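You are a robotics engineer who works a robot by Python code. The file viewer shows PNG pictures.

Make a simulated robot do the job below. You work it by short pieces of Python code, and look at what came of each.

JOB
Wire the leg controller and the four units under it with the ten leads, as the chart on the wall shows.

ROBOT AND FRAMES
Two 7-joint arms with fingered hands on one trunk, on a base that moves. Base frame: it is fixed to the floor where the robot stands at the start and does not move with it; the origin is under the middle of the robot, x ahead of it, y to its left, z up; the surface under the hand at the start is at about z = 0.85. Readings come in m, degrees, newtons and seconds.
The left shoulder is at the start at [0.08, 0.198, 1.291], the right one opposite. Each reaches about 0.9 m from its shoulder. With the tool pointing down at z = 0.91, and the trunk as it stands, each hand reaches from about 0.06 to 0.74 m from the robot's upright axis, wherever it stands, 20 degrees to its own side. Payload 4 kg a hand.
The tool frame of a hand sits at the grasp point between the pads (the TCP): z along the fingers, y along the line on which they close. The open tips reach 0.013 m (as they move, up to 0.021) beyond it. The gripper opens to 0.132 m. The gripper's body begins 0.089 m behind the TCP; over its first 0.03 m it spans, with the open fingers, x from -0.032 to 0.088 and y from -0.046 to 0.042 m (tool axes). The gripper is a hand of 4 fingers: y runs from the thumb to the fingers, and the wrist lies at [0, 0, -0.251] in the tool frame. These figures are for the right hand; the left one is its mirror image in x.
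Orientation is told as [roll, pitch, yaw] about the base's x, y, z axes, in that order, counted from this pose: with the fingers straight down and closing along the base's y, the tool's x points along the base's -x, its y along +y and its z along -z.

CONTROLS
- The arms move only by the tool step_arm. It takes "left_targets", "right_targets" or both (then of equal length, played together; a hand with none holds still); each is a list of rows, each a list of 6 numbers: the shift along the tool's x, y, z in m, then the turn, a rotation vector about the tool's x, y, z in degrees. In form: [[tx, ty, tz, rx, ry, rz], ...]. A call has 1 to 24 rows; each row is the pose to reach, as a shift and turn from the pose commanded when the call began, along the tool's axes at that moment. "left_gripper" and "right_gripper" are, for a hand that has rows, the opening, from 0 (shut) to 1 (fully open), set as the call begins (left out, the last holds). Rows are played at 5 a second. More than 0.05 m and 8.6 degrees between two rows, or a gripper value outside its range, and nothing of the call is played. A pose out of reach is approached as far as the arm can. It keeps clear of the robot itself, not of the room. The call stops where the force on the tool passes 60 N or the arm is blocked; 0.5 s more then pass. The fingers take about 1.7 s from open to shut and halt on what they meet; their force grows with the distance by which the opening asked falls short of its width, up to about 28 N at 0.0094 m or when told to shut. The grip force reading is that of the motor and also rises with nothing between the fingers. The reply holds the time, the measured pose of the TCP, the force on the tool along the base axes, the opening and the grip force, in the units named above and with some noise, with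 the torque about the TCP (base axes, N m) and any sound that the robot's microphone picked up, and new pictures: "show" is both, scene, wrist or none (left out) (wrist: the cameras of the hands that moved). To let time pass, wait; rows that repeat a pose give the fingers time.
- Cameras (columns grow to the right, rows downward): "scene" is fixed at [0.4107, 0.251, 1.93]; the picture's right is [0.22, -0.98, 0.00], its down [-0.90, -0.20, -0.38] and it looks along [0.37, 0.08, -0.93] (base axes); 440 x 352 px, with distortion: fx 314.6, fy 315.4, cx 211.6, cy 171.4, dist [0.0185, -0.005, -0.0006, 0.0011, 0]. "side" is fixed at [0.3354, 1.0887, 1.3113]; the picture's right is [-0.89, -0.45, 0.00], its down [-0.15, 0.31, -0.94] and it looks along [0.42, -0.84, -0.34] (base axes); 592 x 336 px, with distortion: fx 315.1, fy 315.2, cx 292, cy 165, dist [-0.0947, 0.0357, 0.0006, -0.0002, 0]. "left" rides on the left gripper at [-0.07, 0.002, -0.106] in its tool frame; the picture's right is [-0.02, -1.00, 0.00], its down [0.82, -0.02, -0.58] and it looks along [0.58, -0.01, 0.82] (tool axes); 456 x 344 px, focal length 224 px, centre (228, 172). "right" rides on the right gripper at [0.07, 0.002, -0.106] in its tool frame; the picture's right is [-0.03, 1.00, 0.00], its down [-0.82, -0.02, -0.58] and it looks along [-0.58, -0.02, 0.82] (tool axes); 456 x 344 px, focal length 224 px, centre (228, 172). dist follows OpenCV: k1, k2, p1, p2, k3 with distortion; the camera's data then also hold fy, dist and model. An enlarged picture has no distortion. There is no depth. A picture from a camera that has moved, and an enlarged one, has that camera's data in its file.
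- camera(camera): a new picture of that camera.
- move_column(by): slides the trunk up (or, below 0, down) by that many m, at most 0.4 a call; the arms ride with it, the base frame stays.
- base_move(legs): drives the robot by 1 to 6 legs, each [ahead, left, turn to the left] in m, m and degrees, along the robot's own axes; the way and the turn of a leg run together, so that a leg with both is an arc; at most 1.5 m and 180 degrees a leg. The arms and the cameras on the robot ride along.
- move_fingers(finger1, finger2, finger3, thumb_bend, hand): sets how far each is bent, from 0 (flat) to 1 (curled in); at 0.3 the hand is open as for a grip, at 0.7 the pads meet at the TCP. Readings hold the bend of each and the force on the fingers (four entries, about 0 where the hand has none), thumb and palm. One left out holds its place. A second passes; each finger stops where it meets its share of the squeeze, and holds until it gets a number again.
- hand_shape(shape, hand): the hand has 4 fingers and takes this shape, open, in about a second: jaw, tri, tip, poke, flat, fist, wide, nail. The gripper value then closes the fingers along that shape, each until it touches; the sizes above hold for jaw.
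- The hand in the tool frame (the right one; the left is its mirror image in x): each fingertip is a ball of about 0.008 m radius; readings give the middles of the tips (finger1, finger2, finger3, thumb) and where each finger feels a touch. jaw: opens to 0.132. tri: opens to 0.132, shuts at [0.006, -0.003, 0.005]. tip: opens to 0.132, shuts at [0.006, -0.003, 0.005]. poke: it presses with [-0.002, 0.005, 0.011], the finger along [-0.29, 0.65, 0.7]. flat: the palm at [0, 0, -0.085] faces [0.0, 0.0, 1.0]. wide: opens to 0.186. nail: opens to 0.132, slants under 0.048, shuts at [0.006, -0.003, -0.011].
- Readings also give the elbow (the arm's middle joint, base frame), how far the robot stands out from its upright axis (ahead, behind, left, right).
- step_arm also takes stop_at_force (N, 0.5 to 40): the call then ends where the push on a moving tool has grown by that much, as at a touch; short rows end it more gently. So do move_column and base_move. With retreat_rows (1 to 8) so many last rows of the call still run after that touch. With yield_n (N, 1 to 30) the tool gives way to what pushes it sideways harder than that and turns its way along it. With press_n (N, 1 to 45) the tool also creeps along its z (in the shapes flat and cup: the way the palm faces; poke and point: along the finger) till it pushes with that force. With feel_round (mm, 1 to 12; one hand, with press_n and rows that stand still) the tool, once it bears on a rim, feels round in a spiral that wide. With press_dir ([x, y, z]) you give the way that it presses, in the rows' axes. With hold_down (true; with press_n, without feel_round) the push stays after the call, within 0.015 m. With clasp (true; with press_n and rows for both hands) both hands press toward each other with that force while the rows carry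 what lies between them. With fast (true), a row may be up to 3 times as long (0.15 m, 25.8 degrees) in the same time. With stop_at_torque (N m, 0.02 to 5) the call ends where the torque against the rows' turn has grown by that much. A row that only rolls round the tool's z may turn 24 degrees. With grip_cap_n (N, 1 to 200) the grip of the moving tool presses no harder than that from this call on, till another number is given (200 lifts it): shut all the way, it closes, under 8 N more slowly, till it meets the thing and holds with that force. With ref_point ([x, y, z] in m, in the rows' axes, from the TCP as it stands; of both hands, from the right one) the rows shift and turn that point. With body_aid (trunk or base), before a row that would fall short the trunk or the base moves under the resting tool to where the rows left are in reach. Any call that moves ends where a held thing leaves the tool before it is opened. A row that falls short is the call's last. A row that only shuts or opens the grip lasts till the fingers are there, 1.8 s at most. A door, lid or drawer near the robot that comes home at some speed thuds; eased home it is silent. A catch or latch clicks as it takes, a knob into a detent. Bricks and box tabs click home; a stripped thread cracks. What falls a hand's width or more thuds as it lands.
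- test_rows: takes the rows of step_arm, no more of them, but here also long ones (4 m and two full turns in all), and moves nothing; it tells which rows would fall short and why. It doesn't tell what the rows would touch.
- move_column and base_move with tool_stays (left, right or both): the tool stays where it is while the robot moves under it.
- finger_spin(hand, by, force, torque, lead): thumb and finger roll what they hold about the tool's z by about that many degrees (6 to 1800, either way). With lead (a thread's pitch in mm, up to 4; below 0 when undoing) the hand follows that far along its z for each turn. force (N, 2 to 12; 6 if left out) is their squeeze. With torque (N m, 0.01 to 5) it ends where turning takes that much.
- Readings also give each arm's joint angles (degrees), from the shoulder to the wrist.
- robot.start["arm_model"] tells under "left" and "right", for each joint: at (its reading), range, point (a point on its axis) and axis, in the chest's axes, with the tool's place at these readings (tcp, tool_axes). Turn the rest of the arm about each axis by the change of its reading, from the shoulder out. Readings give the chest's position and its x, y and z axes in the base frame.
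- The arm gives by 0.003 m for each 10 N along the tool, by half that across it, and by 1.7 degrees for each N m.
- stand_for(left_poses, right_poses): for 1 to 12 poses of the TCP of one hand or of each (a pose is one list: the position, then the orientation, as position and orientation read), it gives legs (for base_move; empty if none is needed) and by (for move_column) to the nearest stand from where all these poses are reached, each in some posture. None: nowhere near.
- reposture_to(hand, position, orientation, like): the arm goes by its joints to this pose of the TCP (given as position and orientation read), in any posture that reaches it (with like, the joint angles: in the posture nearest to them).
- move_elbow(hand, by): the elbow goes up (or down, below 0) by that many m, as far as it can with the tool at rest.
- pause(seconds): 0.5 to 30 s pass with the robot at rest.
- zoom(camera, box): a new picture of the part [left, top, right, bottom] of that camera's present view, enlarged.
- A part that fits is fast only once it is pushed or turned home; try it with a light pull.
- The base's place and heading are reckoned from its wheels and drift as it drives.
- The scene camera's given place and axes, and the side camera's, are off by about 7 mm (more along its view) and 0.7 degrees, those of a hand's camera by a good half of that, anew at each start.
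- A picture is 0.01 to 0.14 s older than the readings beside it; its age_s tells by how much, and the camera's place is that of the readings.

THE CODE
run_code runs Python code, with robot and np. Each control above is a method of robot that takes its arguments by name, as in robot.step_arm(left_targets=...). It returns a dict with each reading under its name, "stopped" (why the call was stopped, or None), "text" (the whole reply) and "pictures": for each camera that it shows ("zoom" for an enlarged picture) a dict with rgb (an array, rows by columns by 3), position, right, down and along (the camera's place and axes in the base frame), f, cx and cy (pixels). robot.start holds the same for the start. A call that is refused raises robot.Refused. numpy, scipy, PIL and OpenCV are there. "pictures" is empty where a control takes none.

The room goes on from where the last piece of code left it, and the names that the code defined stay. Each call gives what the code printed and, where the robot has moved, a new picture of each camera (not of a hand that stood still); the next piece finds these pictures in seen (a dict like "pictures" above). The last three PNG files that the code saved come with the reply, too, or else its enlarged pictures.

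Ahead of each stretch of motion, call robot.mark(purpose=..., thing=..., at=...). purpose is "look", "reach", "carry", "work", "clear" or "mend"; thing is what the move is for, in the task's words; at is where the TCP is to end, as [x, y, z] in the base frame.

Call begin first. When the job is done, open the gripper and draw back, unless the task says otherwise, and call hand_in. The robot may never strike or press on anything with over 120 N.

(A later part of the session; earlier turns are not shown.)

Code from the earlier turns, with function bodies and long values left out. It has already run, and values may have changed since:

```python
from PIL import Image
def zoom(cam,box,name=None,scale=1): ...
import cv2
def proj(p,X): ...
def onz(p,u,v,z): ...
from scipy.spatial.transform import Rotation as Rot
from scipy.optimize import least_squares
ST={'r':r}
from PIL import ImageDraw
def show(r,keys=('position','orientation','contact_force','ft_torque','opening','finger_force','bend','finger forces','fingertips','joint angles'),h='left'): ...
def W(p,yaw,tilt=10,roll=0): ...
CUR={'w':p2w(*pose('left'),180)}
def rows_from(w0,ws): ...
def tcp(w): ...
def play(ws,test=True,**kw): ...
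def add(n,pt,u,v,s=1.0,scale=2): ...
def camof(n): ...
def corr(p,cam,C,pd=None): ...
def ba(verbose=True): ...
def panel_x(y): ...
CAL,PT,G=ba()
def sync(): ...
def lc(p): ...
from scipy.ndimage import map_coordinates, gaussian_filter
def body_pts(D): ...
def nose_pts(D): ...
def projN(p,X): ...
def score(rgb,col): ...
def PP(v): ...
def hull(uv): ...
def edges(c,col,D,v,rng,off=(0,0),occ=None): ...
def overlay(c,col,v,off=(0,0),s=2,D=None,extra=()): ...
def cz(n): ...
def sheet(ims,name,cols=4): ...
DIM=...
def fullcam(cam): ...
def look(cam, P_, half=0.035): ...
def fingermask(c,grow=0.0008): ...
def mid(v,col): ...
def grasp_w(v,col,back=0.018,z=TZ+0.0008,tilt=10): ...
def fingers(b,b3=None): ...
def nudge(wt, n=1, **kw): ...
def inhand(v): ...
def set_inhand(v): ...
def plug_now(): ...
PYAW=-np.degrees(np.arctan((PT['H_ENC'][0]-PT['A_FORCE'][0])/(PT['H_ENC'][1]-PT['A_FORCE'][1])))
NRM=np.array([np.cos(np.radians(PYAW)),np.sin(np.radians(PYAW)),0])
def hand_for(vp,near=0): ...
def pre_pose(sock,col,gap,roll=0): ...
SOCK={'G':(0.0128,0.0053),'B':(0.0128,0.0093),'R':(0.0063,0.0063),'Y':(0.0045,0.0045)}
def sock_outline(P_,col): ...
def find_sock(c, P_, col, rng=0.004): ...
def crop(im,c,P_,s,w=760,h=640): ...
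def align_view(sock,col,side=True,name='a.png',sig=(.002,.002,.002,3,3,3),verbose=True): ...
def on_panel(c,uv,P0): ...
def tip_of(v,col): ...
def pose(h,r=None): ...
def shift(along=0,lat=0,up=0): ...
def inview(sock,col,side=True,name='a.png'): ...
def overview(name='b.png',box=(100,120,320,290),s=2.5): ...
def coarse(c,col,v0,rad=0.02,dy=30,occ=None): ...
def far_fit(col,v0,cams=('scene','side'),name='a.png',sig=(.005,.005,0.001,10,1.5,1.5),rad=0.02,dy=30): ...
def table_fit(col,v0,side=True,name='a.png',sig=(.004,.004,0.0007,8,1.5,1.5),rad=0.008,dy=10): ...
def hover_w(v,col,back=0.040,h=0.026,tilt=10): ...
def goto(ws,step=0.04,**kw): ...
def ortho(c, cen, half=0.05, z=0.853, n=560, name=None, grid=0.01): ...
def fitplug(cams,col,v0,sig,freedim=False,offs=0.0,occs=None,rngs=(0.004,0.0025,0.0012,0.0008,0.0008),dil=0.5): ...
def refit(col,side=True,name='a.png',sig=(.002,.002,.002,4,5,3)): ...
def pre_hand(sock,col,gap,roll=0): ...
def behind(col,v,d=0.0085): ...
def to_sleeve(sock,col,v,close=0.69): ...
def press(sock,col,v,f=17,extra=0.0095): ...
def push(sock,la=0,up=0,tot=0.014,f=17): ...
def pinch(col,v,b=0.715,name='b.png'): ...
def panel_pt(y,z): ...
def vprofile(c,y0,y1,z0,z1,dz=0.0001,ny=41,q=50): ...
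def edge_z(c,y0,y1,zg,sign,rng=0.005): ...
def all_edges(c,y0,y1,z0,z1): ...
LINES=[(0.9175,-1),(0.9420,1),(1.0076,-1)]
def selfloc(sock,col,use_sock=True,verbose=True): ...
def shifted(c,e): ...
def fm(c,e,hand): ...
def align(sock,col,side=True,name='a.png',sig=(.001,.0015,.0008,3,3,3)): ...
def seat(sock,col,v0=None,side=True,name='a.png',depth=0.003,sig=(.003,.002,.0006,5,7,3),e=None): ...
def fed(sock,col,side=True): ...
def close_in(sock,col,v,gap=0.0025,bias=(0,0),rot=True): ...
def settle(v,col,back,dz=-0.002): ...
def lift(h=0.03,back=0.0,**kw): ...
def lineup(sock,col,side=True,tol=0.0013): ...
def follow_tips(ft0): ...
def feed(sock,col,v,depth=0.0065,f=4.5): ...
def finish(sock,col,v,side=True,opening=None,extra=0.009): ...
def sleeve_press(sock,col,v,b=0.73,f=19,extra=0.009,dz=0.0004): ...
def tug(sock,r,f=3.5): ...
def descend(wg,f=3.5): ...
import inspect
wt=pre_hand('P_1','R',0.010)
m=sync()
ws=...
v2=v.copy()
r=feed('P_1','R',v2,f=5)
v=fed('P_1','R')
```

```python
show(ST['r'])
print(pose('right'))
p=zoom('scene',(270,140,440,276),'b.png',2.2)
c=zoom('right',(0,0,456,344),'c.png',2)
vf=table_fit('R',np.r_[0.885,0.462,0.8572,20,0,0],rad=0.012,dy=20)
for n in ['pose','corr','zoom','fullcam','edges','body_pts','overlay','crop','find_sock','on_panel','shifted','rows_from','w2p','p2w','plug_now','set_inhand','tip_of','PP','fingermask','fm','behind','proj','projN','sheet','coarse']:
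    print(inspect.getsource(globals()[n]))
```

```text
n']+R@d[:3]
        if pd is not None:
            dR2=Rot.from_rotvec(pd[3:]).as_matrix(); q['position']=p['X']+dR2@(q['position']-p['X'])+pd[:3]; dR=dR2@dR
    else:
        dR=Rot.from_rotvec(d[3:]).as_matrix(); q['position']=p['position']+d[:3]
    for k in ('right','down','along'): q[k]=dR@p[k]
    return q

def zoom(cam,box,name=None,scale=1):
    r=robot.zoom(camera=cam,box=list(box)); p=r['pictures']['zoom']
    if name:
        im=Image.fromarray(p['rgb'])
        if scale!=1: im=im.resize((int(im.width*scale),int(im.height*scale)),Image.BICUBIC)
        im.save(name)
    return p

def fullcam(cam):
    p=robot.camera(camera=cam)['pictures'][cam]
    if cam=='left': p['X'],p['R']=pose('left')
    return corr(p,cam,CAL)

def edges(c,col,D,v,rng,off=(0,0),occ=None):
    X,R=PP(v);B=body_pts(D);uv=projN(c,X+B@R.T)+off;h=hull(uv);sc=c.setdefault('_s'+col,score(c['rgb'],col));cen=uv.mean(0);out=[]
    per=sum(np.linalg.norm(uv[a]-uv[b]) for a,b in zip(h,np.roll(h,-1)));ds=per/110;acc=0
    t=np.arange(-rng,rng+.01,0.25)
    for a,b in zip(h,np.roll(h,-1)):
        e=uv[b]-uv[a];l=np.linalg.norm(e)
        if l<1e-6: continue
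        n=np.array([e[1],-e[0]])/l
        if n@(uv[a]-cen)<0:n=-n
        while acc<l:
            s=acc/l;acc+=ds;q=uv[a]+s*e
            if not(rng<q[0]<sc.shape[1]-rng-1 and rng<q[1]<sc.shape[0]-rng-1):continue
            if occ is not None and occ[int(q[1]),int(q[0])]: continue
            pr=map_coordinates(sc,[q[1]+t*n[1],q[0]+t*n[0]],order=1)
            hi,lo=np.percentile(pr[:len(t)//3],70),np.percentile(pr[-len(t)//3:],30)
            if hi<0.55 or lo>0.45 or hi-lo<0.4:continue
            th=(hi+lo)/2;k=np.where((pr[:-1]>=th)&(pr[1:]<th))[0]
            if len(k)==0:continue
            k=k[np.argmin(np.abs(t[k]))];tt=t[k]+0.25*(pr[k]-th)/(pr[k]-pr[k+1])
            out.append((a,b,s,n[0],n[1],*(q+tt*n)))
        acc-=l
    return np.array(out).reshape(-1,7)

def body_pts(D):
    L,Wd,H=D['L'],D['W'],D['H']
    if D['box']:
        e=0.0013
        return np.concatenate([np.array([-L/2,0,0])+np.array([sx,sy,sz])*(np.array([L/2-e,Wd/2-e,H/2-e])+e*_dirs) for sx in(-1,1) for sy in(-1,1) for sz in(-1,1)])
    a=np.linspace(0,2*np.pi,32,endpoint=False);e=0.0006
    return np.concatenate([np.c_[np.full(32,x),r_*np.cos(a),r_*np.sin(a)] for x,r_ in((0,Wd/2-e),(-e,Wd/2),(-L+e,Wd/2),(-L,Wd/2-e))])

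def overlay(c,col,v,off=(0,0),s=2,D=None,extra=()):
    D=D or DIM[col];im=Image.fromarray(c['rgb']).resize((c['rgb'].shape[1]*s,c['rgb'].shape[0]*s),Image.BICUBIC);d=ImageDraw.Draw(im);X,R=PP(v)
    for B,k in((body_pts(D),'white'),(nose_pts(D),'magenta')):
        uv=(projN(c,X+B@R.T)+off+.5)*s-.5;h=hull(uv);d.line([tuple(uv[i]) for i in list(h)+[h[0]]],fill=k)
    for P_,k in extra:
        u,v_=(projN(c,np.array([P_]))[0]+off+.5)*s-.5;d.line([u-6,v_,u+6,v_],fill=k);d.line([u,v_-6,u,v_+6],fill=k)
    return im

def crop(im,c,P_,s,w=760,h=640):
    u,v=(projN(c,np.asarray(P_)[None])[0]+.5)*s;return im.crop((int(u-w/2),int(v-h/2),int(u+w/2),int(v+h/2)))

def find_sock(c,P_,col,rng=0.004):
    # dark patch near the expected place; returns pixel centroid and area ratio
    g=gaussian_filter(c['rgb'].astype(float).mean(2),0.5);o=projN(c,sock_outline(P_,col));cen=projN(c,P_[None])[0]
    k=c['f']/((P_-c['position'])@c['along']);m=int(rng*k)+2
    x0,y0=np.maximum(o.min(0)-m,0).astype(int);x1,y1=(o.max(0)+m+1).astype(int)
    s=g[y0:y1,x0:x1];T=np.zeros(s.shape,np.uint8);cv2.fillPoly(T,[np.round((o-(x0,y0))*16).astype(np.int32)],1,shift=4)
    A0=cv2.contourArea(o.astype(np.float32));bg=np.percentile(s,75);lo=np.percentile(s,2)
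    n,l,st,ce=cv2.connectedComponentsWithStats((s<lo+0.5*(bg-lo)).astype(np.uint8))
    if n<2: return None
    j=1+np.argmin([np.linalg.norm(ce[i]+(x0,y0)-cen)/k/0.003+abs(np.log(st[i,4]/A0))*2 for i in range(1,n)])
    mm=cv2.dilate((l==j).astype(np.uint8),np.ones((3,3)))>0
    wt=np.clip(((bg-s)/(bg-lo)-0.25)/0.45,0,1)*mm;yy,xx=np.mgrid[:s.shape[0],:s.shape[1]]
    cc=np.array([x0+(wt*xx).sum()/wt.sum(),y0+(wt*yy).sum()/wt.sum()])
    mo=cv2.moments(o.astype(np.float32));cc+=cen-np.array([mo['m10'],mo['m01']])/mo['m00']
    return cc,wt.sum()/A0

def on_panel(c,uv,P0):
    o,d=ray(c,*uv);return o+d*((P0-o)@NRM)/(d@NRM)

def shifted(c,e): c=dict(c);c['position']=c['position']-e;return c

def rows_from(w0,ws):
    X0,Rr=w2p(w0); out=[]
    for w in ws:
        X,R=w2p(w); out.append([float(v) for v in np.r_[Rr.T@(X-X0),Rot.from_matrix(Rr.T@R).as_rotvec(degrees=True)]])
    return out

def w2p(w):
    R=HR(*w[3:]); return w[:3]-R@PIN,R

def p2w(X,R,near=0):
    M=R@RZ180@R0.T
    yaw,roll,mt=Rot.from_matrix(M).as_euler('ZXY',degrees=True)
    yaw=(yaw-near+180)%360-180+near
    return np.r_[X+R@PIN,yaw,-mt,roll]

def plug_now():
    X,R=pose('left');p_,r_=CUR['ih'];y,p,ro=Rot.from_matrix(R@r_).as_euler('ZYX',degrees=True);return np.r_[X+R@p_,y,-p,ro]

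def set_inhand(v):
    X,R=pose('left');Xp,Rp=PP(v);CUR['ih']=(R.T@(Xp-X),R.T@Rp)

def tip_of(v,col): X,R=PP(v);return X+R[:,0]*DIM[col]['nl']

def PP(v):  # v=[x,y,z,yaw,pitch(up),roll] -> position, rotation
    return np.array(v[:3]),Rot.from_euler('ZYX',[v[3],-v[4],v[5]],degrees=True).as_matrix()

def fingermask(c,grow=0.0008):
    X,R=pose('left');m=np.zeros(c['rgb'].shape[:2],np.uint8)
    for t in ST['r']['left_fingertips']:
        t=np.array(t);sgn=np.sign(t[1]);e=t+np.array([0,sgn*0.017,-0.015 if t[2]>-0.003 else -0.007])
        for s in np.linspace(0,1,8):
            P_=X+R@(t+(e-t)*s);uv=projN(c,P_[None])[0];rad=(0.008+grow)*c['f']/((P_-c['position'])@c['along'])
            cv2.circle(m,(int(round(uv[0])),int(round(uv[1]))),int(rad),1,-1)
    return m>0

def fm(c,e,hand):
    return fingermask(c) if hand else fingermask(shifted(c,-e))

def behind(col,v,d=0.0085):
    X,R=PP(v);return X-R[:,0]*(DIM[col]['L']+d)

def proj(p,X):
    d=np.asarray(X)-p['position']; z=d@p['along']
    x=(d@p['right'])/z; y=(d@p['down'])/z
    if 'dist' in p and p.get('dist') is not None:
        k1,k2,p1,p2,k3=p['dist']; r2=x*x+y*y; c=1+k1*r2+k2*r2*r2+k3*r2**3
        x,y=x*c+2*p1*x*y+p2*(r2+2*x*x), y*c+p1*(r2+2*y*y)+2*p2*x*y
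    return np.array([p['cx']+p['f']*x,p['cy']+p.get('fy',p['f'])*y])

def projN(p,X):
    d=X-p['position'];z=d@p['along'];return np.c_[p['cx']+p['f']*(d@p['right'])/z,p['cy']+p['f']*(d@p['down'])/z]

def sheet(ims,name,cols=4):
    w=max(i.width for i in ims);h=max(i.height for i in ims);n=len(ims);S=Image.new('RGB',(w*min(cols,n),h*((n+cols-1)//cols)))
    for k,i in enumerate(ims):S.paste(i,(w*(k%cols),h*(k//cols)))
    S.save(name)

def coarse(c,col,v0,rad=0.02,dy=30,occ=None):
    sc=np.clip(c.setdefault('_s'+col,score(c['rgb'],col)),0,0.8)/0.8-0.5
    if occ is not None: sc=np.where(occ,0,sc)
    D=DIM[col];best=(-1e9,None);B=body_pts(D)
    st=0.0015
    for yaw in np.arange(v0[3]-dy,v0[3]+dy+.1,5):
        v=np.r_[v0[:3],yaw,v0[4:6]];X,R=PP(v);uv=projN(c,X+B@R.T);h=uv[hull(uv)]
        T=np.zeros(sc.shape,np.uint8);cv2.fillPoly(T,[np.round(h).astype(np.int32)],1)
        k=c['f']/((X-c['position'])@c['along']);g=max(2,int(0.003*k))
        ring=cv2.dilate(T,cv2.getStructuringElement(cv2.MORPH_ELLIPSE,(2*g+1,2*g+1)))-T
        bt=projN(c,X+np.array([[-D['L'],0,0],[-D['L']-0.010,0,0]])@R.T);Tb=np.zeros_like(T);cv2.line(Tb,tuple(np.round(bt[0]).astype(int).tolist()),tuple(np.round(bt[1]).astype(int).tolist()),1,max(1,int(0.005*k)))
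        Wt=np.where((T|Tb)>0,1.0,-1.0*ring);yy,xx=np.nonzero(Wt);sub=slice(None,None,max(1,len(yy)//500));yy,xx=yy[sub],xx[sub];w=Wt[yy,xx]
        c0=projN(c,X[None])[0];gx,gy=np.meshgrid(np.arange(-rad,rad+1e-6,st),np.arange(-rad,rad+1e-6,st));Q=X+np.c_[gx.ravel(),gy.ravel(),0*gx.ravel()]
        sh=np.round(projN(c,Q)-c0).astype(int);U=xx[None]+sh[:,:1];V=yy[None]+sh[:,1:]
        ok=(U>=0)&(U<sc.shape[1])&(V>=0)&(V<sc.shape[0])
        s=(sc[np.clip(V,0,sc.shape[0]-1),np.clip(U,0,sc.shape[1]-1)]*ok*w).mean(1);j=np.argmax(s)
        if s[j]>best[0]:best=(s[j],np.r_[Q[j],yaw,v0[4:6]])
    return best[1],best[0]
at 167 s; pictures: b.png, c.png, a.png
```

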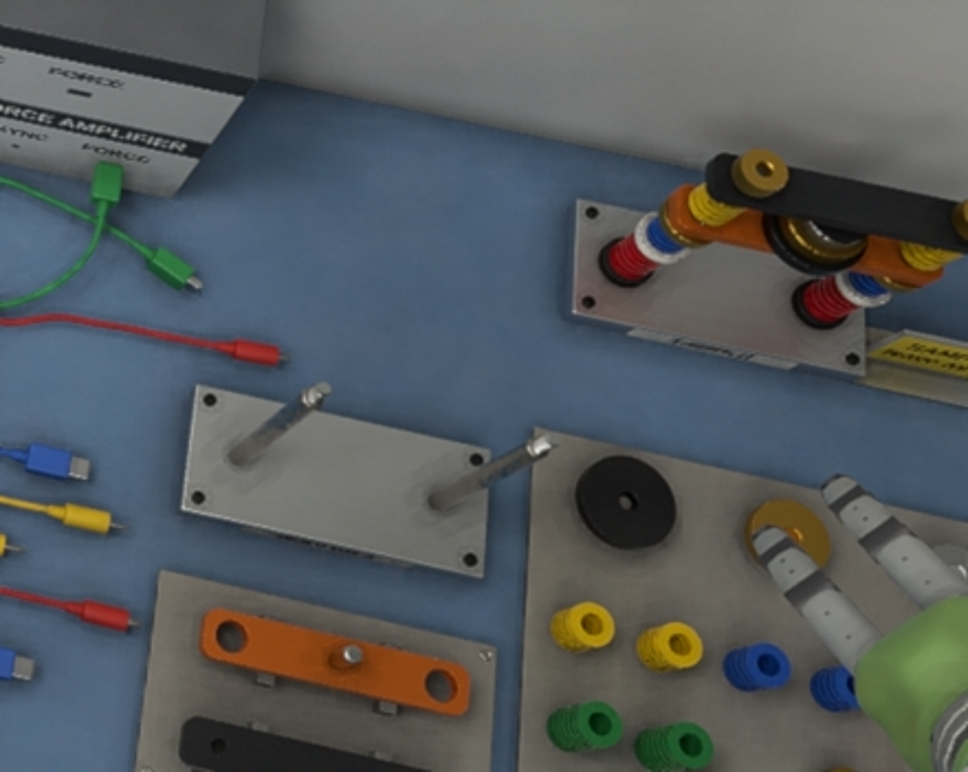

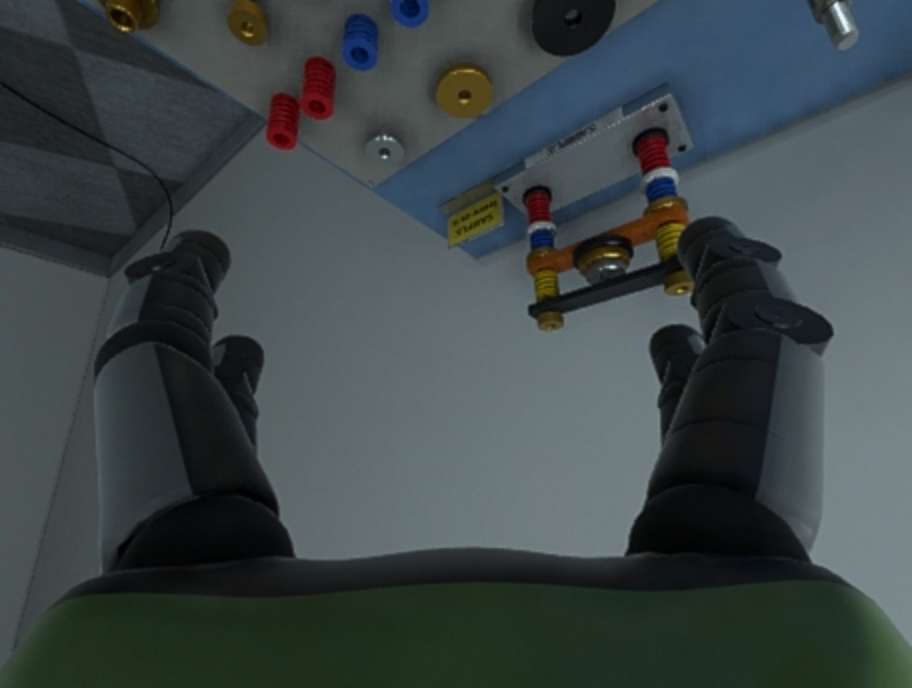

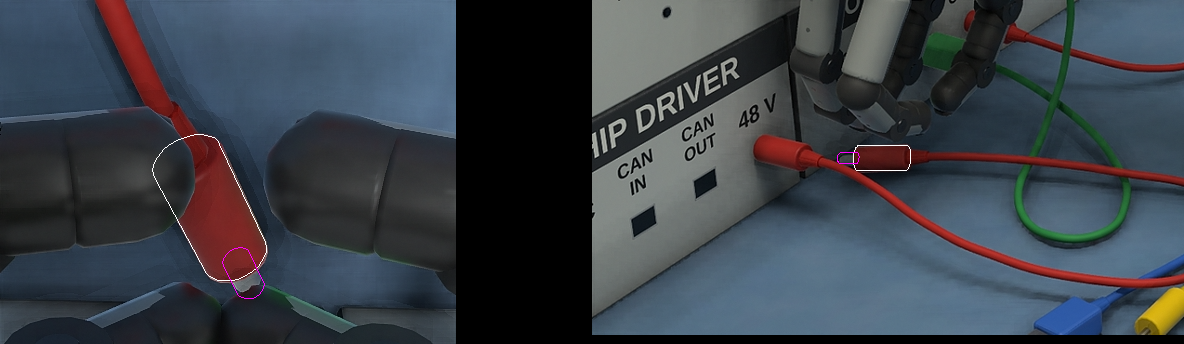

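```python
print(vf); show(ST['r'],('position','orientation','bend','fingertips'))
print('right',pose('right')); print({k:c[k] for k in c if k!='rgb'},c['rgb'].shape)
print(CAL.keys())
sc2=corr(p,'scene',CAL);s=2.2
def hgt(b,t,z0):
    B=onz(sc2,b[0]/s,b[1]/s,z0);zs=np.linspace(z0,1.1,200);T=np.array([onz(sc2,t[0]/s,t[1]/s,z) for z in zs]);j=np.argmin(np.linalg.norm(T[:,:2]-B[:2],axis=1));print(B,T[j])
hgt((238,458),(322,388),0.862);hgt((440,500),(541,441),0.862);hgt((625,262),(763,168),0.862)
for uv in ((577,200),(574,315),(865,375),(708,160),(706,200)): print(uv,onz(sc2,uv[0]/s,uv[1]/s,0.86),onz(sc2,uv[0]/s,uv[1]/s,0.98))
print(ST['r']['right_joint angles'],ST['r'].get('right_elbow'))
```

```text
[ 0.8926  0.4597  0.8572 21.8142 -3.2097  0.0656]
t 167.3 stopped: stopped in row 3 (left hand): the held thing left the tool; the commanded pose is now the measured one
   position [0.8662, 0.4567, 0.8876]
   orientation [-0.3, 6.5, 179.7]
   bend [0.73, 0.71, 0.71, 0.92]
   fingertips [[-0.0182, 0.0126, -0.0106], [0.0184, 0.0053, 0.0037], [0.0185, -0.0055, 0.0036], [-0.0181, -0.012, -0.0109]]
  >> stopped in row 3 (left hand): the held thing left the tool; the commanded pose is now the measured one
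right (array([ 0.6339, -0.2913,  1.1297]), array([[-0.6304,  0.6351,  0.4464],
       [ 0.5215,  0.7724, -0.3625],
       [-0.575 ,  0.0043, -0.8181]]))
{'position': array([ 0.5447, -0.2143,  1.1753]), 'right': array([0.6514, 0.7585, 0.0186]), 'down': array([ 0.2437, -0.2323,  0.9416]), 'along': array([ 0.7187, -0.6087, -0.3362]), 'f': 223.8, 'cx': 228.0, 'cy': 172.0, 'age_s': 0.04} (344, 456, 3)
dict_keys(['scene', 'side', 'left'])
[ 0.7361 -0.0524  0.862 ] [ 0.7372 -0.0512  1.0127]
[ 0.7364 -0.1743  0.862 ] [ 0.738  -0.1725  0.9983]
[ 0.9162 -0.2823  0.862 ] [ 0.9168 -0.2823  1.0151]
(577, 200) [ 0.9539 -0.2523  0.86  ] [ 0.8926 -0.1969  0.98  ]
(574, 315) [ 0.874  -0.2521  0.86  ] [ 0.8217 -0.1968  0.98  ]
(865, 375) [ 0.8732 -0.4312  0.86  ] [ 0.821  -0.3557  0.98  ]
(708, 160) [ 1.0012 -0.3358  0.86  ] [ 0.9346 -0.2711  0.98  ]
(706, 200) [ 0.9721 -0.3344  0.86  ] [ 0.9087 -0.2698  0.98  ]
[40.3, -30.0, 73.5, 107.1, 114.4, 155.0, 24.0] [0.3785, -0.0847, 1.0875]
at 167 s; pictures: none, as the robot has not moved
```

```python
from scipy.spatial.transform import Slerp
Xr,Rr=pose('right')
az=np.radians(80);tl=np.radians(45);f=np.array([np.cos(az),np.sin(az),0]);u=np.array([0,0,1.])
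z_=f*np.sin(tl)-u*np.cos(tl);x_=-f*np.cos(tl)-u*np.sin(tl);R2=np.c_[x_,np.cross(z_,x_),z_]
cam=np.array([0.795,-0.26,1.10]);X2=cam-R2@np.array([0.07,0.002,-0.106]);print(X2,R2)
Rr=Rot.from_matrix(Rr).as_matrix()
rv=Rot.from_matrix(Rr.T@R2).as_rotvec(degrees=True);print(rv,np.linalg.norm(rv))
n=int(np.ceil(np.linalg.norm(rv)/8.0));rows=[]
for k in range(1,n+1):
    t=k/n;X=Xr+(X2-Xr)*t;X[2]=Xr[2]+(X2[2]-Xr[2])*t**3
    rows.append([float(a) for a in np.r_[Rr.T@(X-Xr),rv*t]])
    R=Rr@Rot.from_rotvec(rv*t,degrees=True).as_matrix()
    pts=np.array([X+R@np.array([a,b,c_]) for a in(-.035,.035) for b in(-.082,.082) for c_ in(0.013,)]+[X+R@np.array([0.1,0,-0.1])]);print(k,X.round(3),pts[:,2].min().round(3))
print(robot.test_rows(right_targets=rows)['text'])
```

```text
[ 0.8186 -0.1378  1.0745] [[-0.1228 -0.9848  0.1228]
 [-0.6964  0.1736  0.6964]
 [-0.7071  0.     -0.7071]]
[-76.7896  -5.7677 -91.584 ] 119.65592628663343
1 [ 0.646 -0.281  1.13 ] 1.097
2 [ 0.659 -0.271  1.13 ] 1.096
3 [ 0.671 -0.261  1.129] 1.095
4 [ 0.683 -0.25   1.129] 1.094
5 [ 0.695 -0.24   1.128] 1.092
6 [ 0.708 -0.23   1.126] 1.09
7 [ 0.72  -0.22   1.124] 1.088
8 [ 0.732 -0.209  1.121] 1.085
9 [ 0.745 -0.199  1.118] 1.081
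10 [ 0.757 -0.189  1.113] 1.077
11 [ 0.769 -0.179  1.108] 1.071
12 [ 0.782 -0.168  1.101] 1.065
13 [ 0.794 -0.158  1.094] 1.058
14 [ 0.806 -0.148  1.085] 1.05
15 [ 0.819 -0.138  1.075] 1.041
every row is in reach
right fingertips at the last pose, as now bent (base frame): [[0.744, -0.134, 1.058], [0.748, -0.109, 1.083], [0.894, -0.135, 1.083], [0.889, -0.16, 1.058]]
at 167 s; pictures: scene, side
```

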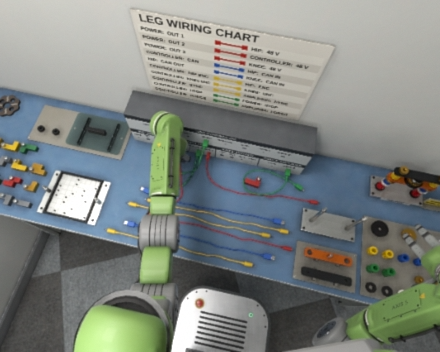

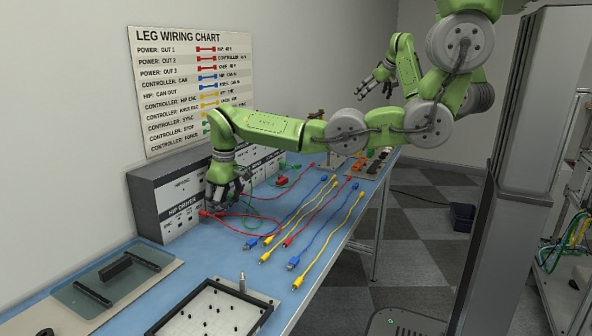

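```python
robot.mark(purpose='look',thing='pins at the sockets, seen from the side',at=[float(a) for a in X2.round(3)])
r=robot.step_arm(right_targets=rows);ST['r']=r
show(r,('position','contact_force','joint angles','elbow'),'right'); print(r['left_position'],r['left_contact_force'],r['left_bend'])
def lookR(P_,half=0.03):
    f=robot.camera(camera='right')['pictures']['right'];u,v=proj(f,P_);H_,W_=f['rgb'].shape[:2];dep=(np.asarray(P_)-f['position'])@f['along']
    hh=max(half*f['f']/dep,H_/12);hw=hh*W_/H_;u=np.clip(u,hw,W_-hw);v=np.clip(v,hh,H_-hh)
    return zoom('right',[u-hw,v-hh,u+hw,v+hh])
c=lookR(PT['P_1']);im=Image.fromarray(c['rgb']).resize((456*3,344*3),Image.BICUBIC);d=ImageDraw.Draw(im)
for k,P_ in PT.items():
    u,v_=(projN(c,P_[None])[0]+.5)*3-.5;d.ellipse([u-2,v_-2,u+2,v_+2],fill='yellow')
im.rotate(180).save('a.png');print(c['f'])
```

```text
t 170.9 stopped: None
   position [0.8175, -0.1384, 1.0716]
   contact_force [-0.3, 0.0, -0.1]
   joint angles [31.0, 17.5, 65.5, 25.8, 155.7, 162.1, -73.1]
   elbow [0.5252, -0.1611, 1.1899]
[0.8665, 0.4576, 0.8886] [0.4, 0.4, 0.5] [0.73, 0.71, 0.71, 0.92]
1341.1
at 171 s; pictures: scene, right, side, a.png
```

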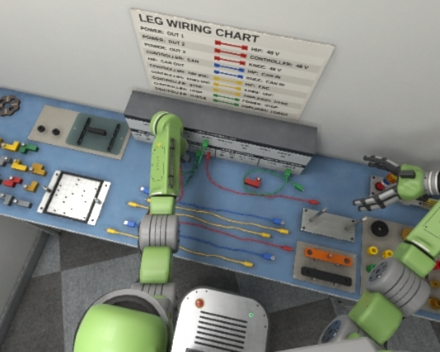

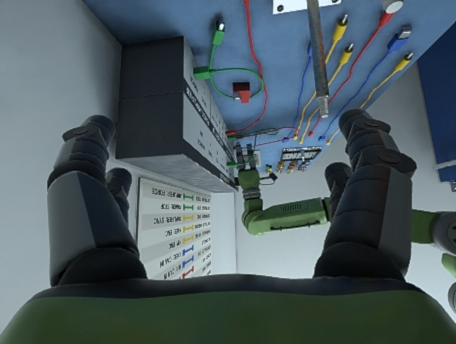

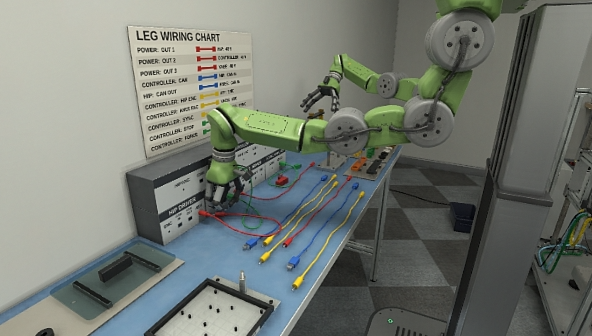

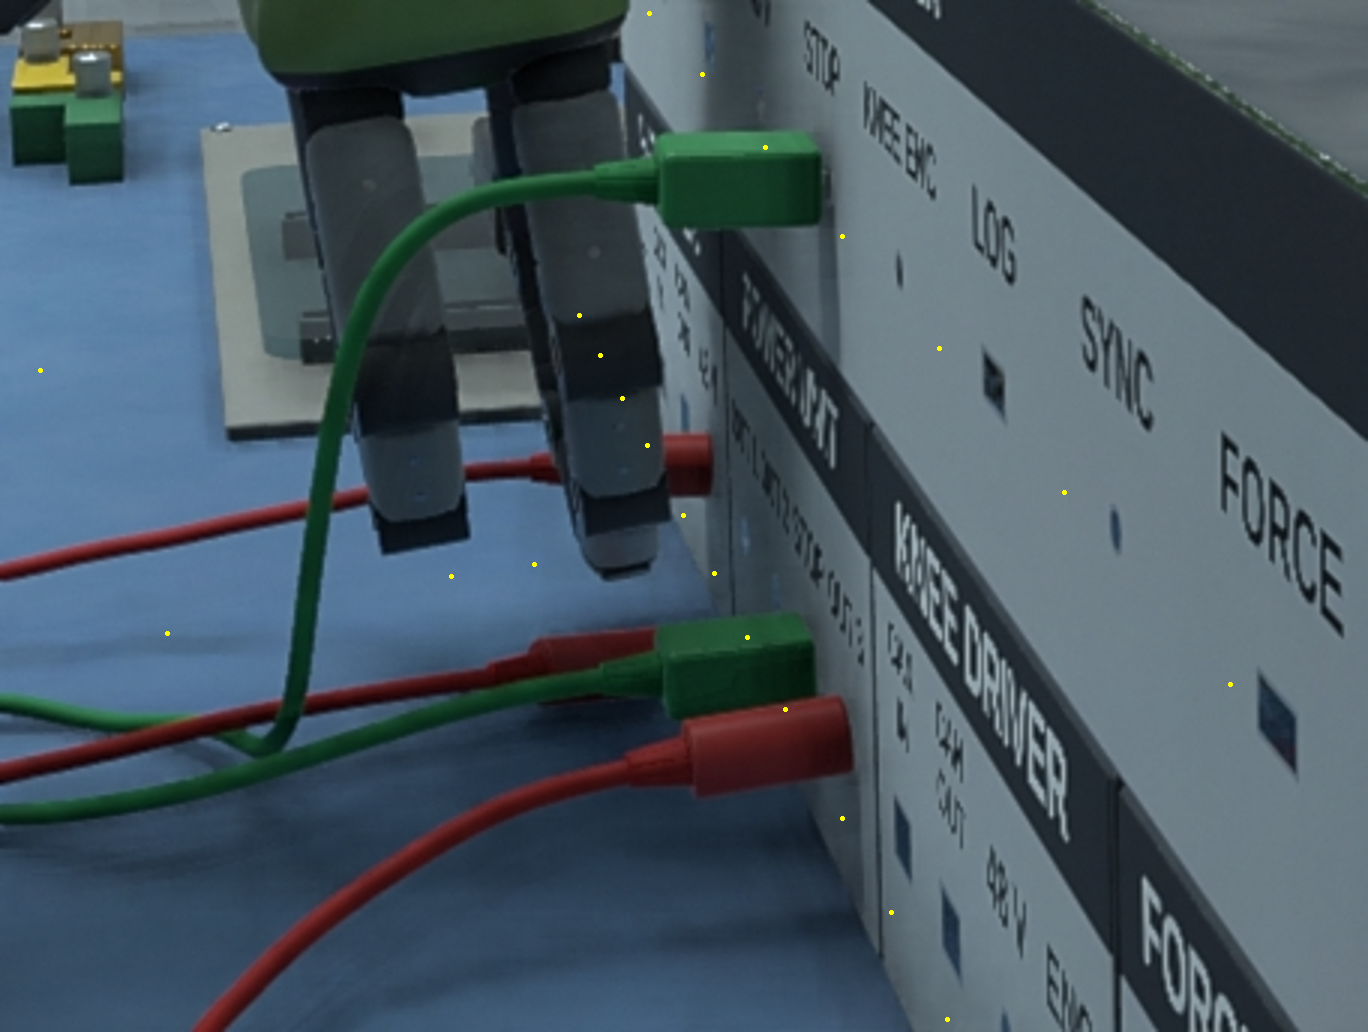

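```python
print(list(PT.keys()))
SCOL={k:('G' if ('STOP' in k or 'FORCE' in k) else 'R' if ('48' in k or k in('P_1','P_2','P_3')) else 'Y' if ('ENC' in k or 'SYNC' in k) else 'B') for k in PT if k[:2] in('C_','H_','P_','K_','A_')}
print(SCOL)
cs=[lookR(PT[k]) for k in('C_STOP','P_STOP','H_48','A_FORCE')]
ims=[]
for c_,k in zip(cs,('C_STOP','P_STOP','H_48','A_FORCE')):
    uv=projN(c_,PT[k][None])[0]+[-22,-8];s=5 if k!='A_FORCE' else 3
    im=Image.fromarray(c_['rgb']).resize((456*s,344*s),Image.BICUBIC).crop((int(uv[0]*s-250),int(uv[1]*s-200),int(uv[0]*s+400),int(uv[1]*s+200))).rotate(180);ims.append(im)
sheet(ims,'a.png',2)
```

```text
['C_HIPENC', 'C_CAN', 'C_48', 'C_STOP', 'C_KNEEENC', 'C_LOG', 'C_SYNC', 'C_FORCE', 'H_ENC', 'H_IN', 'H_OUT', 'H_48', 'P_1', 'P_2', 'P_STOP', 'P_3', 'K_IN', 'K_OUT', 'K_48', 'K_ENC', 'A_SYNC', 'A_FORCE', 'B1L_topFL', 'B1L_topFR', 'G1L_topFL', 'G1L_topFR', 'G2L_topFL', 'G2L_topFR', 'R1L_tip', 'R2L_tip', 'R3L_tip', 'Y1L_tip', 'Y2L_tip', 'Y3L_tip', 'peg']
{'C_HIPENC': 'Y', 'C_CAN': 'B', 'C_48': 'R', 'C_STOP': 'G', 'C_KNEEENC': 'Y', 'C_LOG': 'B', 'C_SYNC': 'Y', 'C_FORCE': 'G', 'H_ENC': 'Y', 'H_IN': 'B', 'H_OUT': 'B', 'H_48': 'R', 'P_1': 'R', 'P_2': 'R', 'P_STOP': 'G', 'P_3': 'R', 'K_IN': 'B', 'K_OUT': 'B', 'K_48': 'R', 'K_ENC': 'Y', 'A_SYNC': 'Y', 'A_FORCE': 'G'}
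at 171 s; pictures: a.png
```

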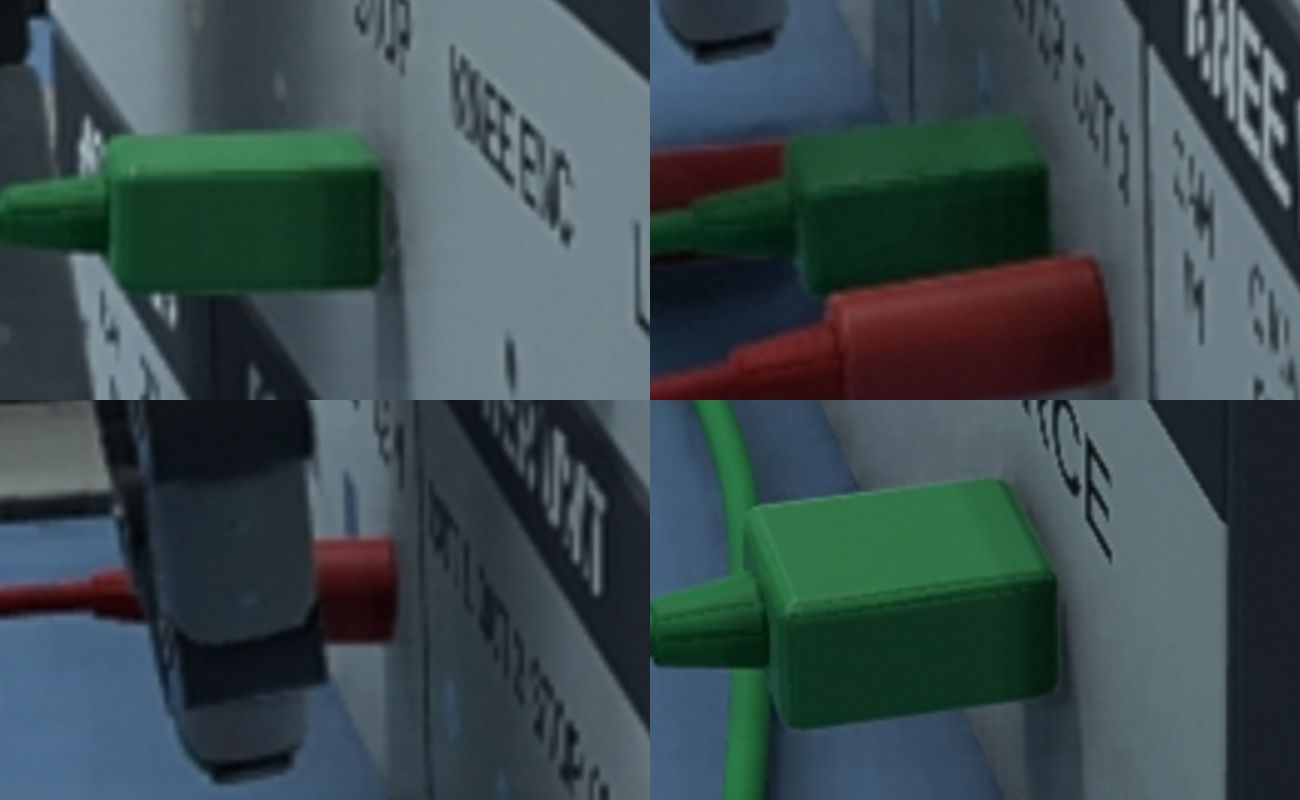

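```python
fs=[robot.camera(camera='right')['pictures']['right'] for _ in range(4)]
for f_ in fs+[cs[0],cs[3]]: print(f_['position'],f_['along'],f_['right'],f_['f'],f_['cx'],f_['cy'])
CR0={k:np.mean([f_[k] for f_ in fs],0) for k in('position','right','down','along')}
M=Rot.from_matrix(np.c_[CR0['right'],CR0['down'],CR0['along']]).as_matrix();CR0.update(right=M[:,0],down=M[:,1],along=M[:,2]);FULL={k:fs[0][k] for k in('f','cx','cy')}
def camR(d):
    dR=Rot.from_rotvec(d[3:]).as_matrix();q={k:dR@CR0[k] for k in('right','down','along')};q['position']=CR0['position']+d[:3];return q
DR=np.zeros(6)
def lookR(P_,half=0.03):
    f=dict(FULL,**camR(DR));u,v=proj(f,P_);H_,W_=344,456;dep=(np.asarray(P_)-f['position'])@f['along']
    hh=max(half*f['f']/dep,H_/12);hw=hh*W_/H_;u=np.clip(u,hw,W_-hw);v=np.clip(v,hh,H_-hh)
    c=zoom('right',[u-hw,v-hh,u+hw,v+hh]);c['rep']={k:c[k] for k in CR0};c.update(camR(DR));return c
# first guess of the turn from the picture before: marks lie 20 px left/9 px up of the prediction
Rm=np.c_[CR0['right'],CR0['down'],CR0['along']];DR[3:]=Rm@np.array([-11/1341,20/1341,0])
ks=['A_SYNC','K_ENC','K_48','K_OUT','K_IN','P_2','P_1','H_OUT','C_FORCE','C_SYNC','C_LOG','C_KNEEENC','C_48','C_CAN']
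RC={k:lookR(PT[k]) for k in ks}
def tiles(s=8,h=18):
    ims=[]
    for k in ks:
        c=dict(RC[k],**camR(DR));uv=projN(c,PT[k][None])[0];x0,y0=np.round(uv).astype(int)-h
        im=Image.fromarray(c['rgb'][y0:y0+2*h,x0:x0+2*h]).resize((2*h*s,2*h*s),Image.BICUBIC);d=ImageDraw.Draw(im)
        o=(projN(c,sock_outline(PT[k],SCOL[k]))-(x0,y0)+.5)*s-.5;d.line([tuple(a) for a in list(o)+[o[0]]],fill='yellow');im=im.rotate(180);ImageDraw.Draw(im).text((3,3),k,fill='red');ims.append(im)
    sheet(ims,'a.png',5)
tiles()
```

```text
[ 0.7958 -0.2601  1.0978] [ 0.1845  0.9676 -0.1722] [-0.9815  0.1904  0.0181] 223.8 228.0 172.0
[ 0.7958 -0.2601  1.0978] [ 0.1845  0.9676 -0.1722] [-0.9815  0.1904  0.0181] 223.8 228.0 172.0
[ 0.7958 -0.2601  1.0978] [ 0.1845  0.9676 -0.1722] [-0.9815  0.1904  0.0181] 223.8 228.0 172.0
[ 0.7958 -0.2601  1.0978] [ 0.1845  0.9676 -0.1722] [-0.9815  0.1904  0.0181] 223.8 228.0 172.0
[ 0.7958 -0.2601  1.0978] [ 0.1845  0.9676 -0.1722] [-0.9815  0.1904  0.0181] 1342.7 216.6 208.3
[ 0.7958 -0.2601  1.0978] [ 0.1845  0.9676 -0.1722] [-0.9815  0.1904  0.0181] 1342.7 412.2 758.5
at 171 s; pictures: a.png
```

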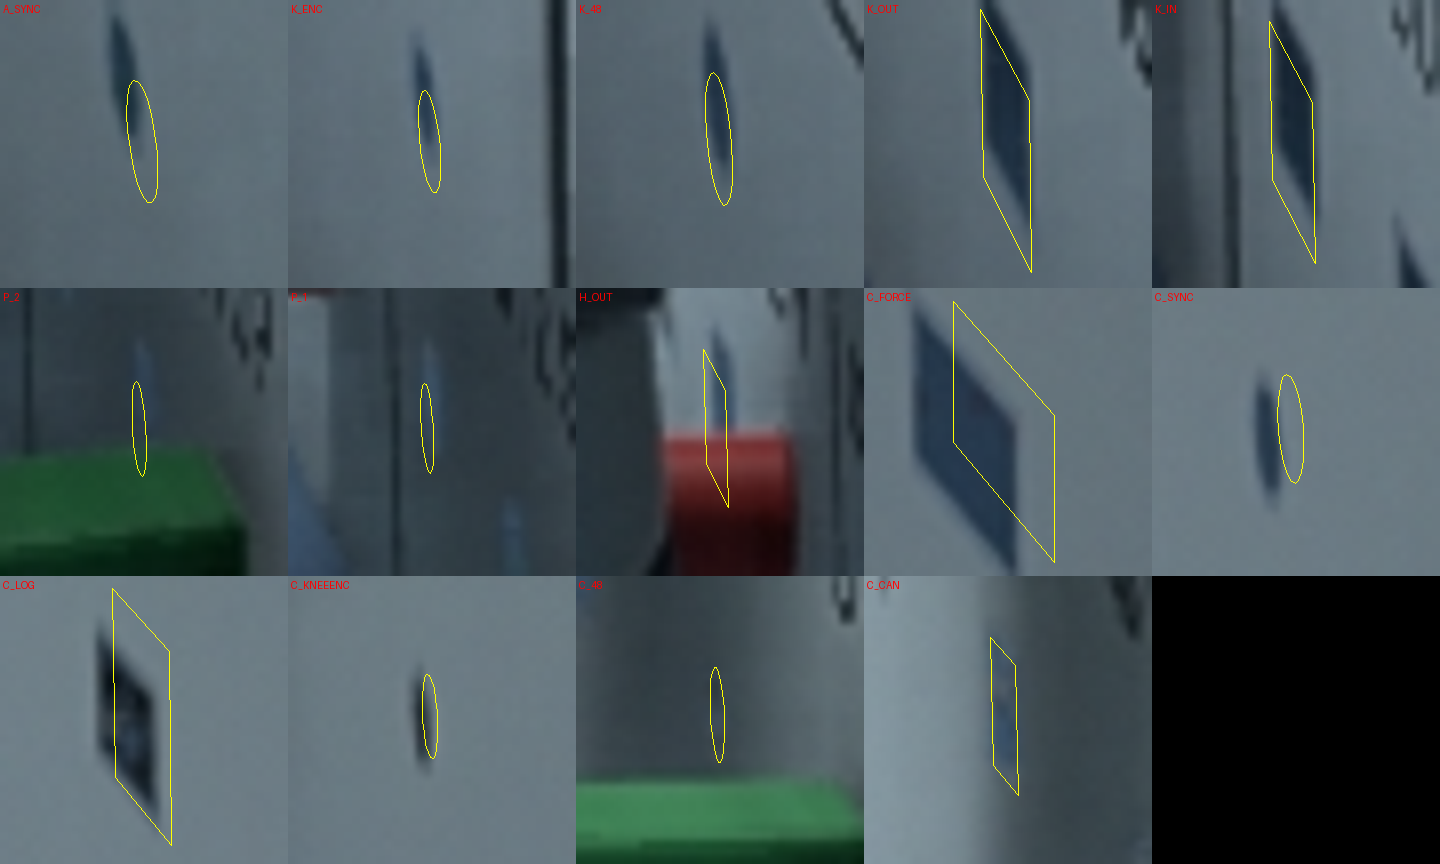

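```python
SCOL['C_LOG']='G'
def decal(c,P_,col,rng=9,off=(0,0)):
    # template match of the socket mark on blue-minus-red and on brightness
    f=c['rgb'].astype(float);o=projN(c,sock_outline(P_,col));cen=projN(c,P_[None])[0];o=o+off;cen=cen+off
    x0,y0=(o.min(0)-rng-4).astype(int);x1,y1=(o.max(0)+rng+5).astype(int);S=f[y0:y1,x0:x1]
    hp=lambda a:a-gaussian_filter(a,(3,2.0))
    ch=[hp(S.mean(2)),hp(S[...,2]-S[...,0])]
    best=(-1,None)
    def sc_(d):
        T=np.zeros((S.shape[0]*4,S.shape[1]*4),np.uint8);cv2.fillPoly(T,[np.round(((o+d-(x0,y0))+.5)*4*16-8).astype(np.int32)],255,shift=4)
        T=gaussian_filter(cv2.resize(T,(S.shape[1],S.shape[0]),interpolation=cv2.INTER_AREA).astype(float),0.7);m=gaussian_filter(T,2)>4;t=hp(T)[m]
        q=[(t@a[m])/np.linalg.norm(t)/(np.linalg.norm(a[m])+1e-6) for a in ch]
        return max(-q[0],0.9*q[1],0.5*(abs(q[0])+q[1]))
    G=[(sc_(np.array([a,b])),a,b) for a in np.arange(-rng,rng+.1,1) for b in np.arange(-rng,rng+.1,1)];q,a,b=max(G)
    G=[(sc_(np.array([a+i,b+j])),a+i,b+j) for i in np.arange(-1,1.1,.25) for j in np.arange(-1,1.1,.25)];q,a,b=max(G)
    return cen+[a,b],q
OB={}
for k in ks:
    c=dict(RC[k],**camR(DR));uv,q=decal(c,PT[k],SCOL[k]);print(k,(uv-projN(c,PT[k][None])[0]).round(2),round(q,2))
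    if k not in('C_48','H_OUT','P_2'): OB[k]=uv
def resR(x,free):
    out=list(x[:3]/0.005)+list(x[3:6]/0.03)+list(x[6:]/free)
    for k,uv in OB.items():
        P_=PT[k].copy()
        if P_[2]<0.9:P_[2]+=x[6]
        else:P_[0]+=x[7]
        out+=list((projN(dict(RC[k],**camR(x[:6])),P_[None])[0]-uv)/0.5)
    return np.array(out)
for free in (1e-6,0.005):
    s_=least_squares(resR,np.r_[DR,0,0],args=(free,),x_scale=0.001);print((s_.x*1e3).round(1));print(dict(zip(OB,(s_.fun[8:].reshape(-1,2)*0.5).round(1).tolist())))
print(LINES,SOCK)
```

```text
A_SYNC [2.25 8.  ] 0.95
K_ENC [0.75 6.  ] 0.92
K_48 [0. 5.] 0.95
K_OUT [0.   4.75] 0.94
K_IN [-0.5   4.25] 0.93
P_2 [-0.75  5.5 ] 0.86
P_1 [-1.  3.] 0.8
H_OUT [-1.    5.25] 0.71
C_FORCE [ 5.   -1.25] 0.94
C_SYNC [ 2.75 -1.5 ] 0.96
C_LOG [ 2. -1.] 0.92
C_KNEEENC [ 1.   -0.75] 0.93
C_48 [9. 5.] 0.43
C_CAN [0.25 2.  ] 0.74
[ -1.  -10.2   8.1   1.1  10.   13.7   0.   -0. ]
{'A_SYNC': [-0.0, 0.0], 'K_ENC': [-0.1, -0.4], 'K_48': [0.2, -0.0], 'K_OUT': [-0.2, -0.2], 'K_IN': [0.1, -0.0], 'P_1': [0.1, 0.8], 'C_FORCE': [-0.0, 0.0], 'C_SYNC': [0.2, 0.2], 'C_LOG': [-0.2, 0.1], 'C_KNEEENC': [0.1, 0.3], 'C_CAN': [-0.1, -0.8]}
[-3.  -9.6  6.7  1.2 -0.  14.   0.1 -0.9]
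{'A_SYNC': [-0.1, -0.1], 'K_ENC': [-0.1, -0.3], 'K_48': [0.2, 0.0], 'K_OUT': [-0.2, -0.2], 'K_IN': [0.1, 0.0], 'P_1': [0.1, 0.8], 'C_FORCE': [-0.1, -0.0], 'C_SYNC': [0.2, 0.2], 'C_LOG': [-0.2, 0.1], 'C_KNEEENC': [0.1, 0.3], 'C_CAN': [-0.1, -0.8]}
[(0.9175, -1), (0.942, 1), (1.0076, -1)] {'G': (0.0128, 0.0053), 'B': (0.0128, 0.0093), 'R': (0.0063, 0.0063), 'Y': (0.0045, 0.0045)}
at 171 s; pictures: none, as the robot has not moved
```

```python
DR=least_squares(resR,np.r_[DR,0,0],args=(1e-6,),x_scale=0.001).x[:6]
def hpl(rgb):
    g=np.log(rgb.astype(float).mean(2)+12);return gaussian_filter(g,0.9)-gaussian_filter(g,3.5)
def colourful(rgb):
    f=gaussian_filter(rgb.astype(float),(0.7,0.7,0));s=f.sum(2)+25;r_,g,b=f[...,0],f[...,1],f[...,2]
    return ((r_-g)/s>0.06)|((g-b)/s>0.05)|((b-r_)/s>0.17)
def handmask(c):
    X,R=pose('left');B=np.array([[a,b,z] for a in(-.04,.036) for b in(-.066,.066) for z in(0.014,-0.14)]);uv=projN(c,X+B@R.T)
    m=np.zeros(c['rgb'].shape[:2],np.uint8);cv2.fillPoly(m,[np.round(uv[hull(uv)]).astype(np.int32)],1);return m>0
REF={}
def add_ref(c):
    H=hpl(c['rgb']);gy,gx=np.gradient(H);bad=cv2.dilate((colourful(c['rgb'])|handmask(c)).astype(np.uint8),np.ones((11,11)))>0
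    ok=(np.hypot(gx,gy)>0.018)&~bad;ok[:10]=ok[-10:]=False;ok[:,:10]=ok[:,-10:]=False;vv,uu=np.nonzero(ok)
    d=c['along']+np.outer((uu-c['cx'])/c['f'],c['right'])+np.outer((vv-c['cy'])/c['f'],c['down']);o=c['position'];P_=o+d*(((PT['P_1']-o)@NRM)/(d@NRM))[:,None]
    k=(P_[:,1]>0.015)&(P_[:,1]<0.635)&(P_[:,2]>0.858)&(P_[:,2]<1.028)
    key=np.round(projN(dict(camR(DR),f=1342.7/1.5,cx=0,cy=0),P_[k])).astype(int)
    for a,p_,h in zip(map(tuple,key),P_[k],H[vv,uu][k]): REF.setdefault(a,np.r_[p_,h])
    CUR['ref']=np.array(list(REF.values()))
for k in ks: add_ref(dict(RC[k],**camR(DR)))
print(CUR['ref'].shape)
def viewR(P_,verbose=True):
    c=lookR(P_);H=hpl(c['rgb']);bad=cv2.dilate((colourful(c['rgb'])|handmask(c)).astype(np.uint8),np.ones((7,7)))>0
    A=CUR['ref'];uv=projN(c,A[:,:3]);k=(uv[:,0]>22)&(uv[:,0]<434)&(uv[:,1]>22)&(uv[:,1]<322);A,uv=A[k],uv[k];k=~bad[uv[:,1].astype(int),uv[:,0].astype(int)];A,uv=A[k],uv[k]
    wt=1/(1+((A[:,1]-P_[1])/0.15)**2);j=np.random.default_rng(0).random(len(A))<wt*min(1,3000/wt.sum());A,uv=A[j],uv[j];iu=np.round(uv).astype(int);h=A[:,3]
    G=[((np.clip(H[iu[:,1]+b,iu[:,0]+a],-.12,.12)*np.clip(h,-.12,.12)).mean(),a,b) for a in range(-14,15) for b in range(-14,15)];_,a,b=max(G)
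    Rm=np.c_[c['right'],c['down'],c['along']];x0=np.r_[0,0,0,Rm@np.array([b,-a,0])/c['f']];sg=np.r_[[0.002]*3,[0.006]*3]
    def f(y):
        q=projN(dict(c,**camR(DR+y*sg)),A[:,:3]);return np.r_[y*0.1,map_coordinates(H,[q[:,1],q[:,0]],order=1,mode='nearest')-h]
    def loss(z):
        a=0.03**2;t=1+z/a;rho=np.array([a*np.log(t),1/t,-1/a/t**2]);rho[0,:6]=z[:6];rho[1,:6]=1;rho[2,:6]=0;return rho
    s=least_squares(f,x0/sg,loss=loss,diff_step=None,x_scale=1.0);u0=projN(c,P_[None])[0];c.update(camR(DR+s.x*sg))
    cc=np.corrcoef(s.fun[6:]+h,h)[0,1]
    if verbose or cc<0.7: print('right view: shift px',(projN(c,P_[None])[0]-u0).round(1),'n',len(A),'corr',round(cc,2))
    return c
def tileR(c,col,v,off=(0,0),extra=(),s=7,w=520,h=480,cen=None):
    return crop(overlay(c,col,v,off,s,extra=extra),c,v[:3] if cen is None else cen,s,w,h).rotate(180)
ims=[]
for k in('C_STOP','P_STOP','P_3','H_48','A_FORCE'):
    col=SCOL[k];c=viewR(PT[k]);v0=np.r_[PT[k],PYAW,0,0]
    x,ne,me=fitplug([c],col,v0,(.003,.0002,.002,1,8,3 if DIM[col]['box'] else .01),False,[0.01],occs=[fingermask(c)],rngs=(0.004,0.0025,0.0015,0.0015));d=x[:3]-PT[k]
    print(k,'along %.1f up %.1f'%(d@NRM*1e3,d[2]*1e3),x[3:6].round(1),ne,round(me,2),CUR['dil']);ims.append(tileR(c,col,x[:6],s=5,w=500,h=320,cen=PT[k]-NRM*0.012))
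sheet(ims,'a.png',3)
```

```text
(24063, 4)
right view: shift px [0. 0.] n 3032 corr 0.93
C_STOP along -1.4 up 0.5 [-1.1 -2.   2.6] [100] 0.21 [-0.06]
right view: shift px [-0. -0.] n 2984 corr 0.95
P_STOP along -0.6 up 1.2 [-0.6  3.2 -2.9] [99] 0.24 [-0.08]
right view: shift px [0. 0.] n 3010 corr 0.94
P_3 along -0.6 up -0.0 [-0.8  4.7  0. ] [99] 0.13 [0.37]
right view: shift px [0. 0.] n 2980 corr 0.94
H_48 along -0.1 up 0.7 [-0.9 -4.   0. ] [39] 0.12 [-0.4]
right view: shift px [0.1 0.1] n 3019 corr 0.99
A_FORCE along -0.6 up -0.0 [-0.6 -0.1 -5.7] [92] 0.11 [1.8]
at 171 s; pictures: a.png
```

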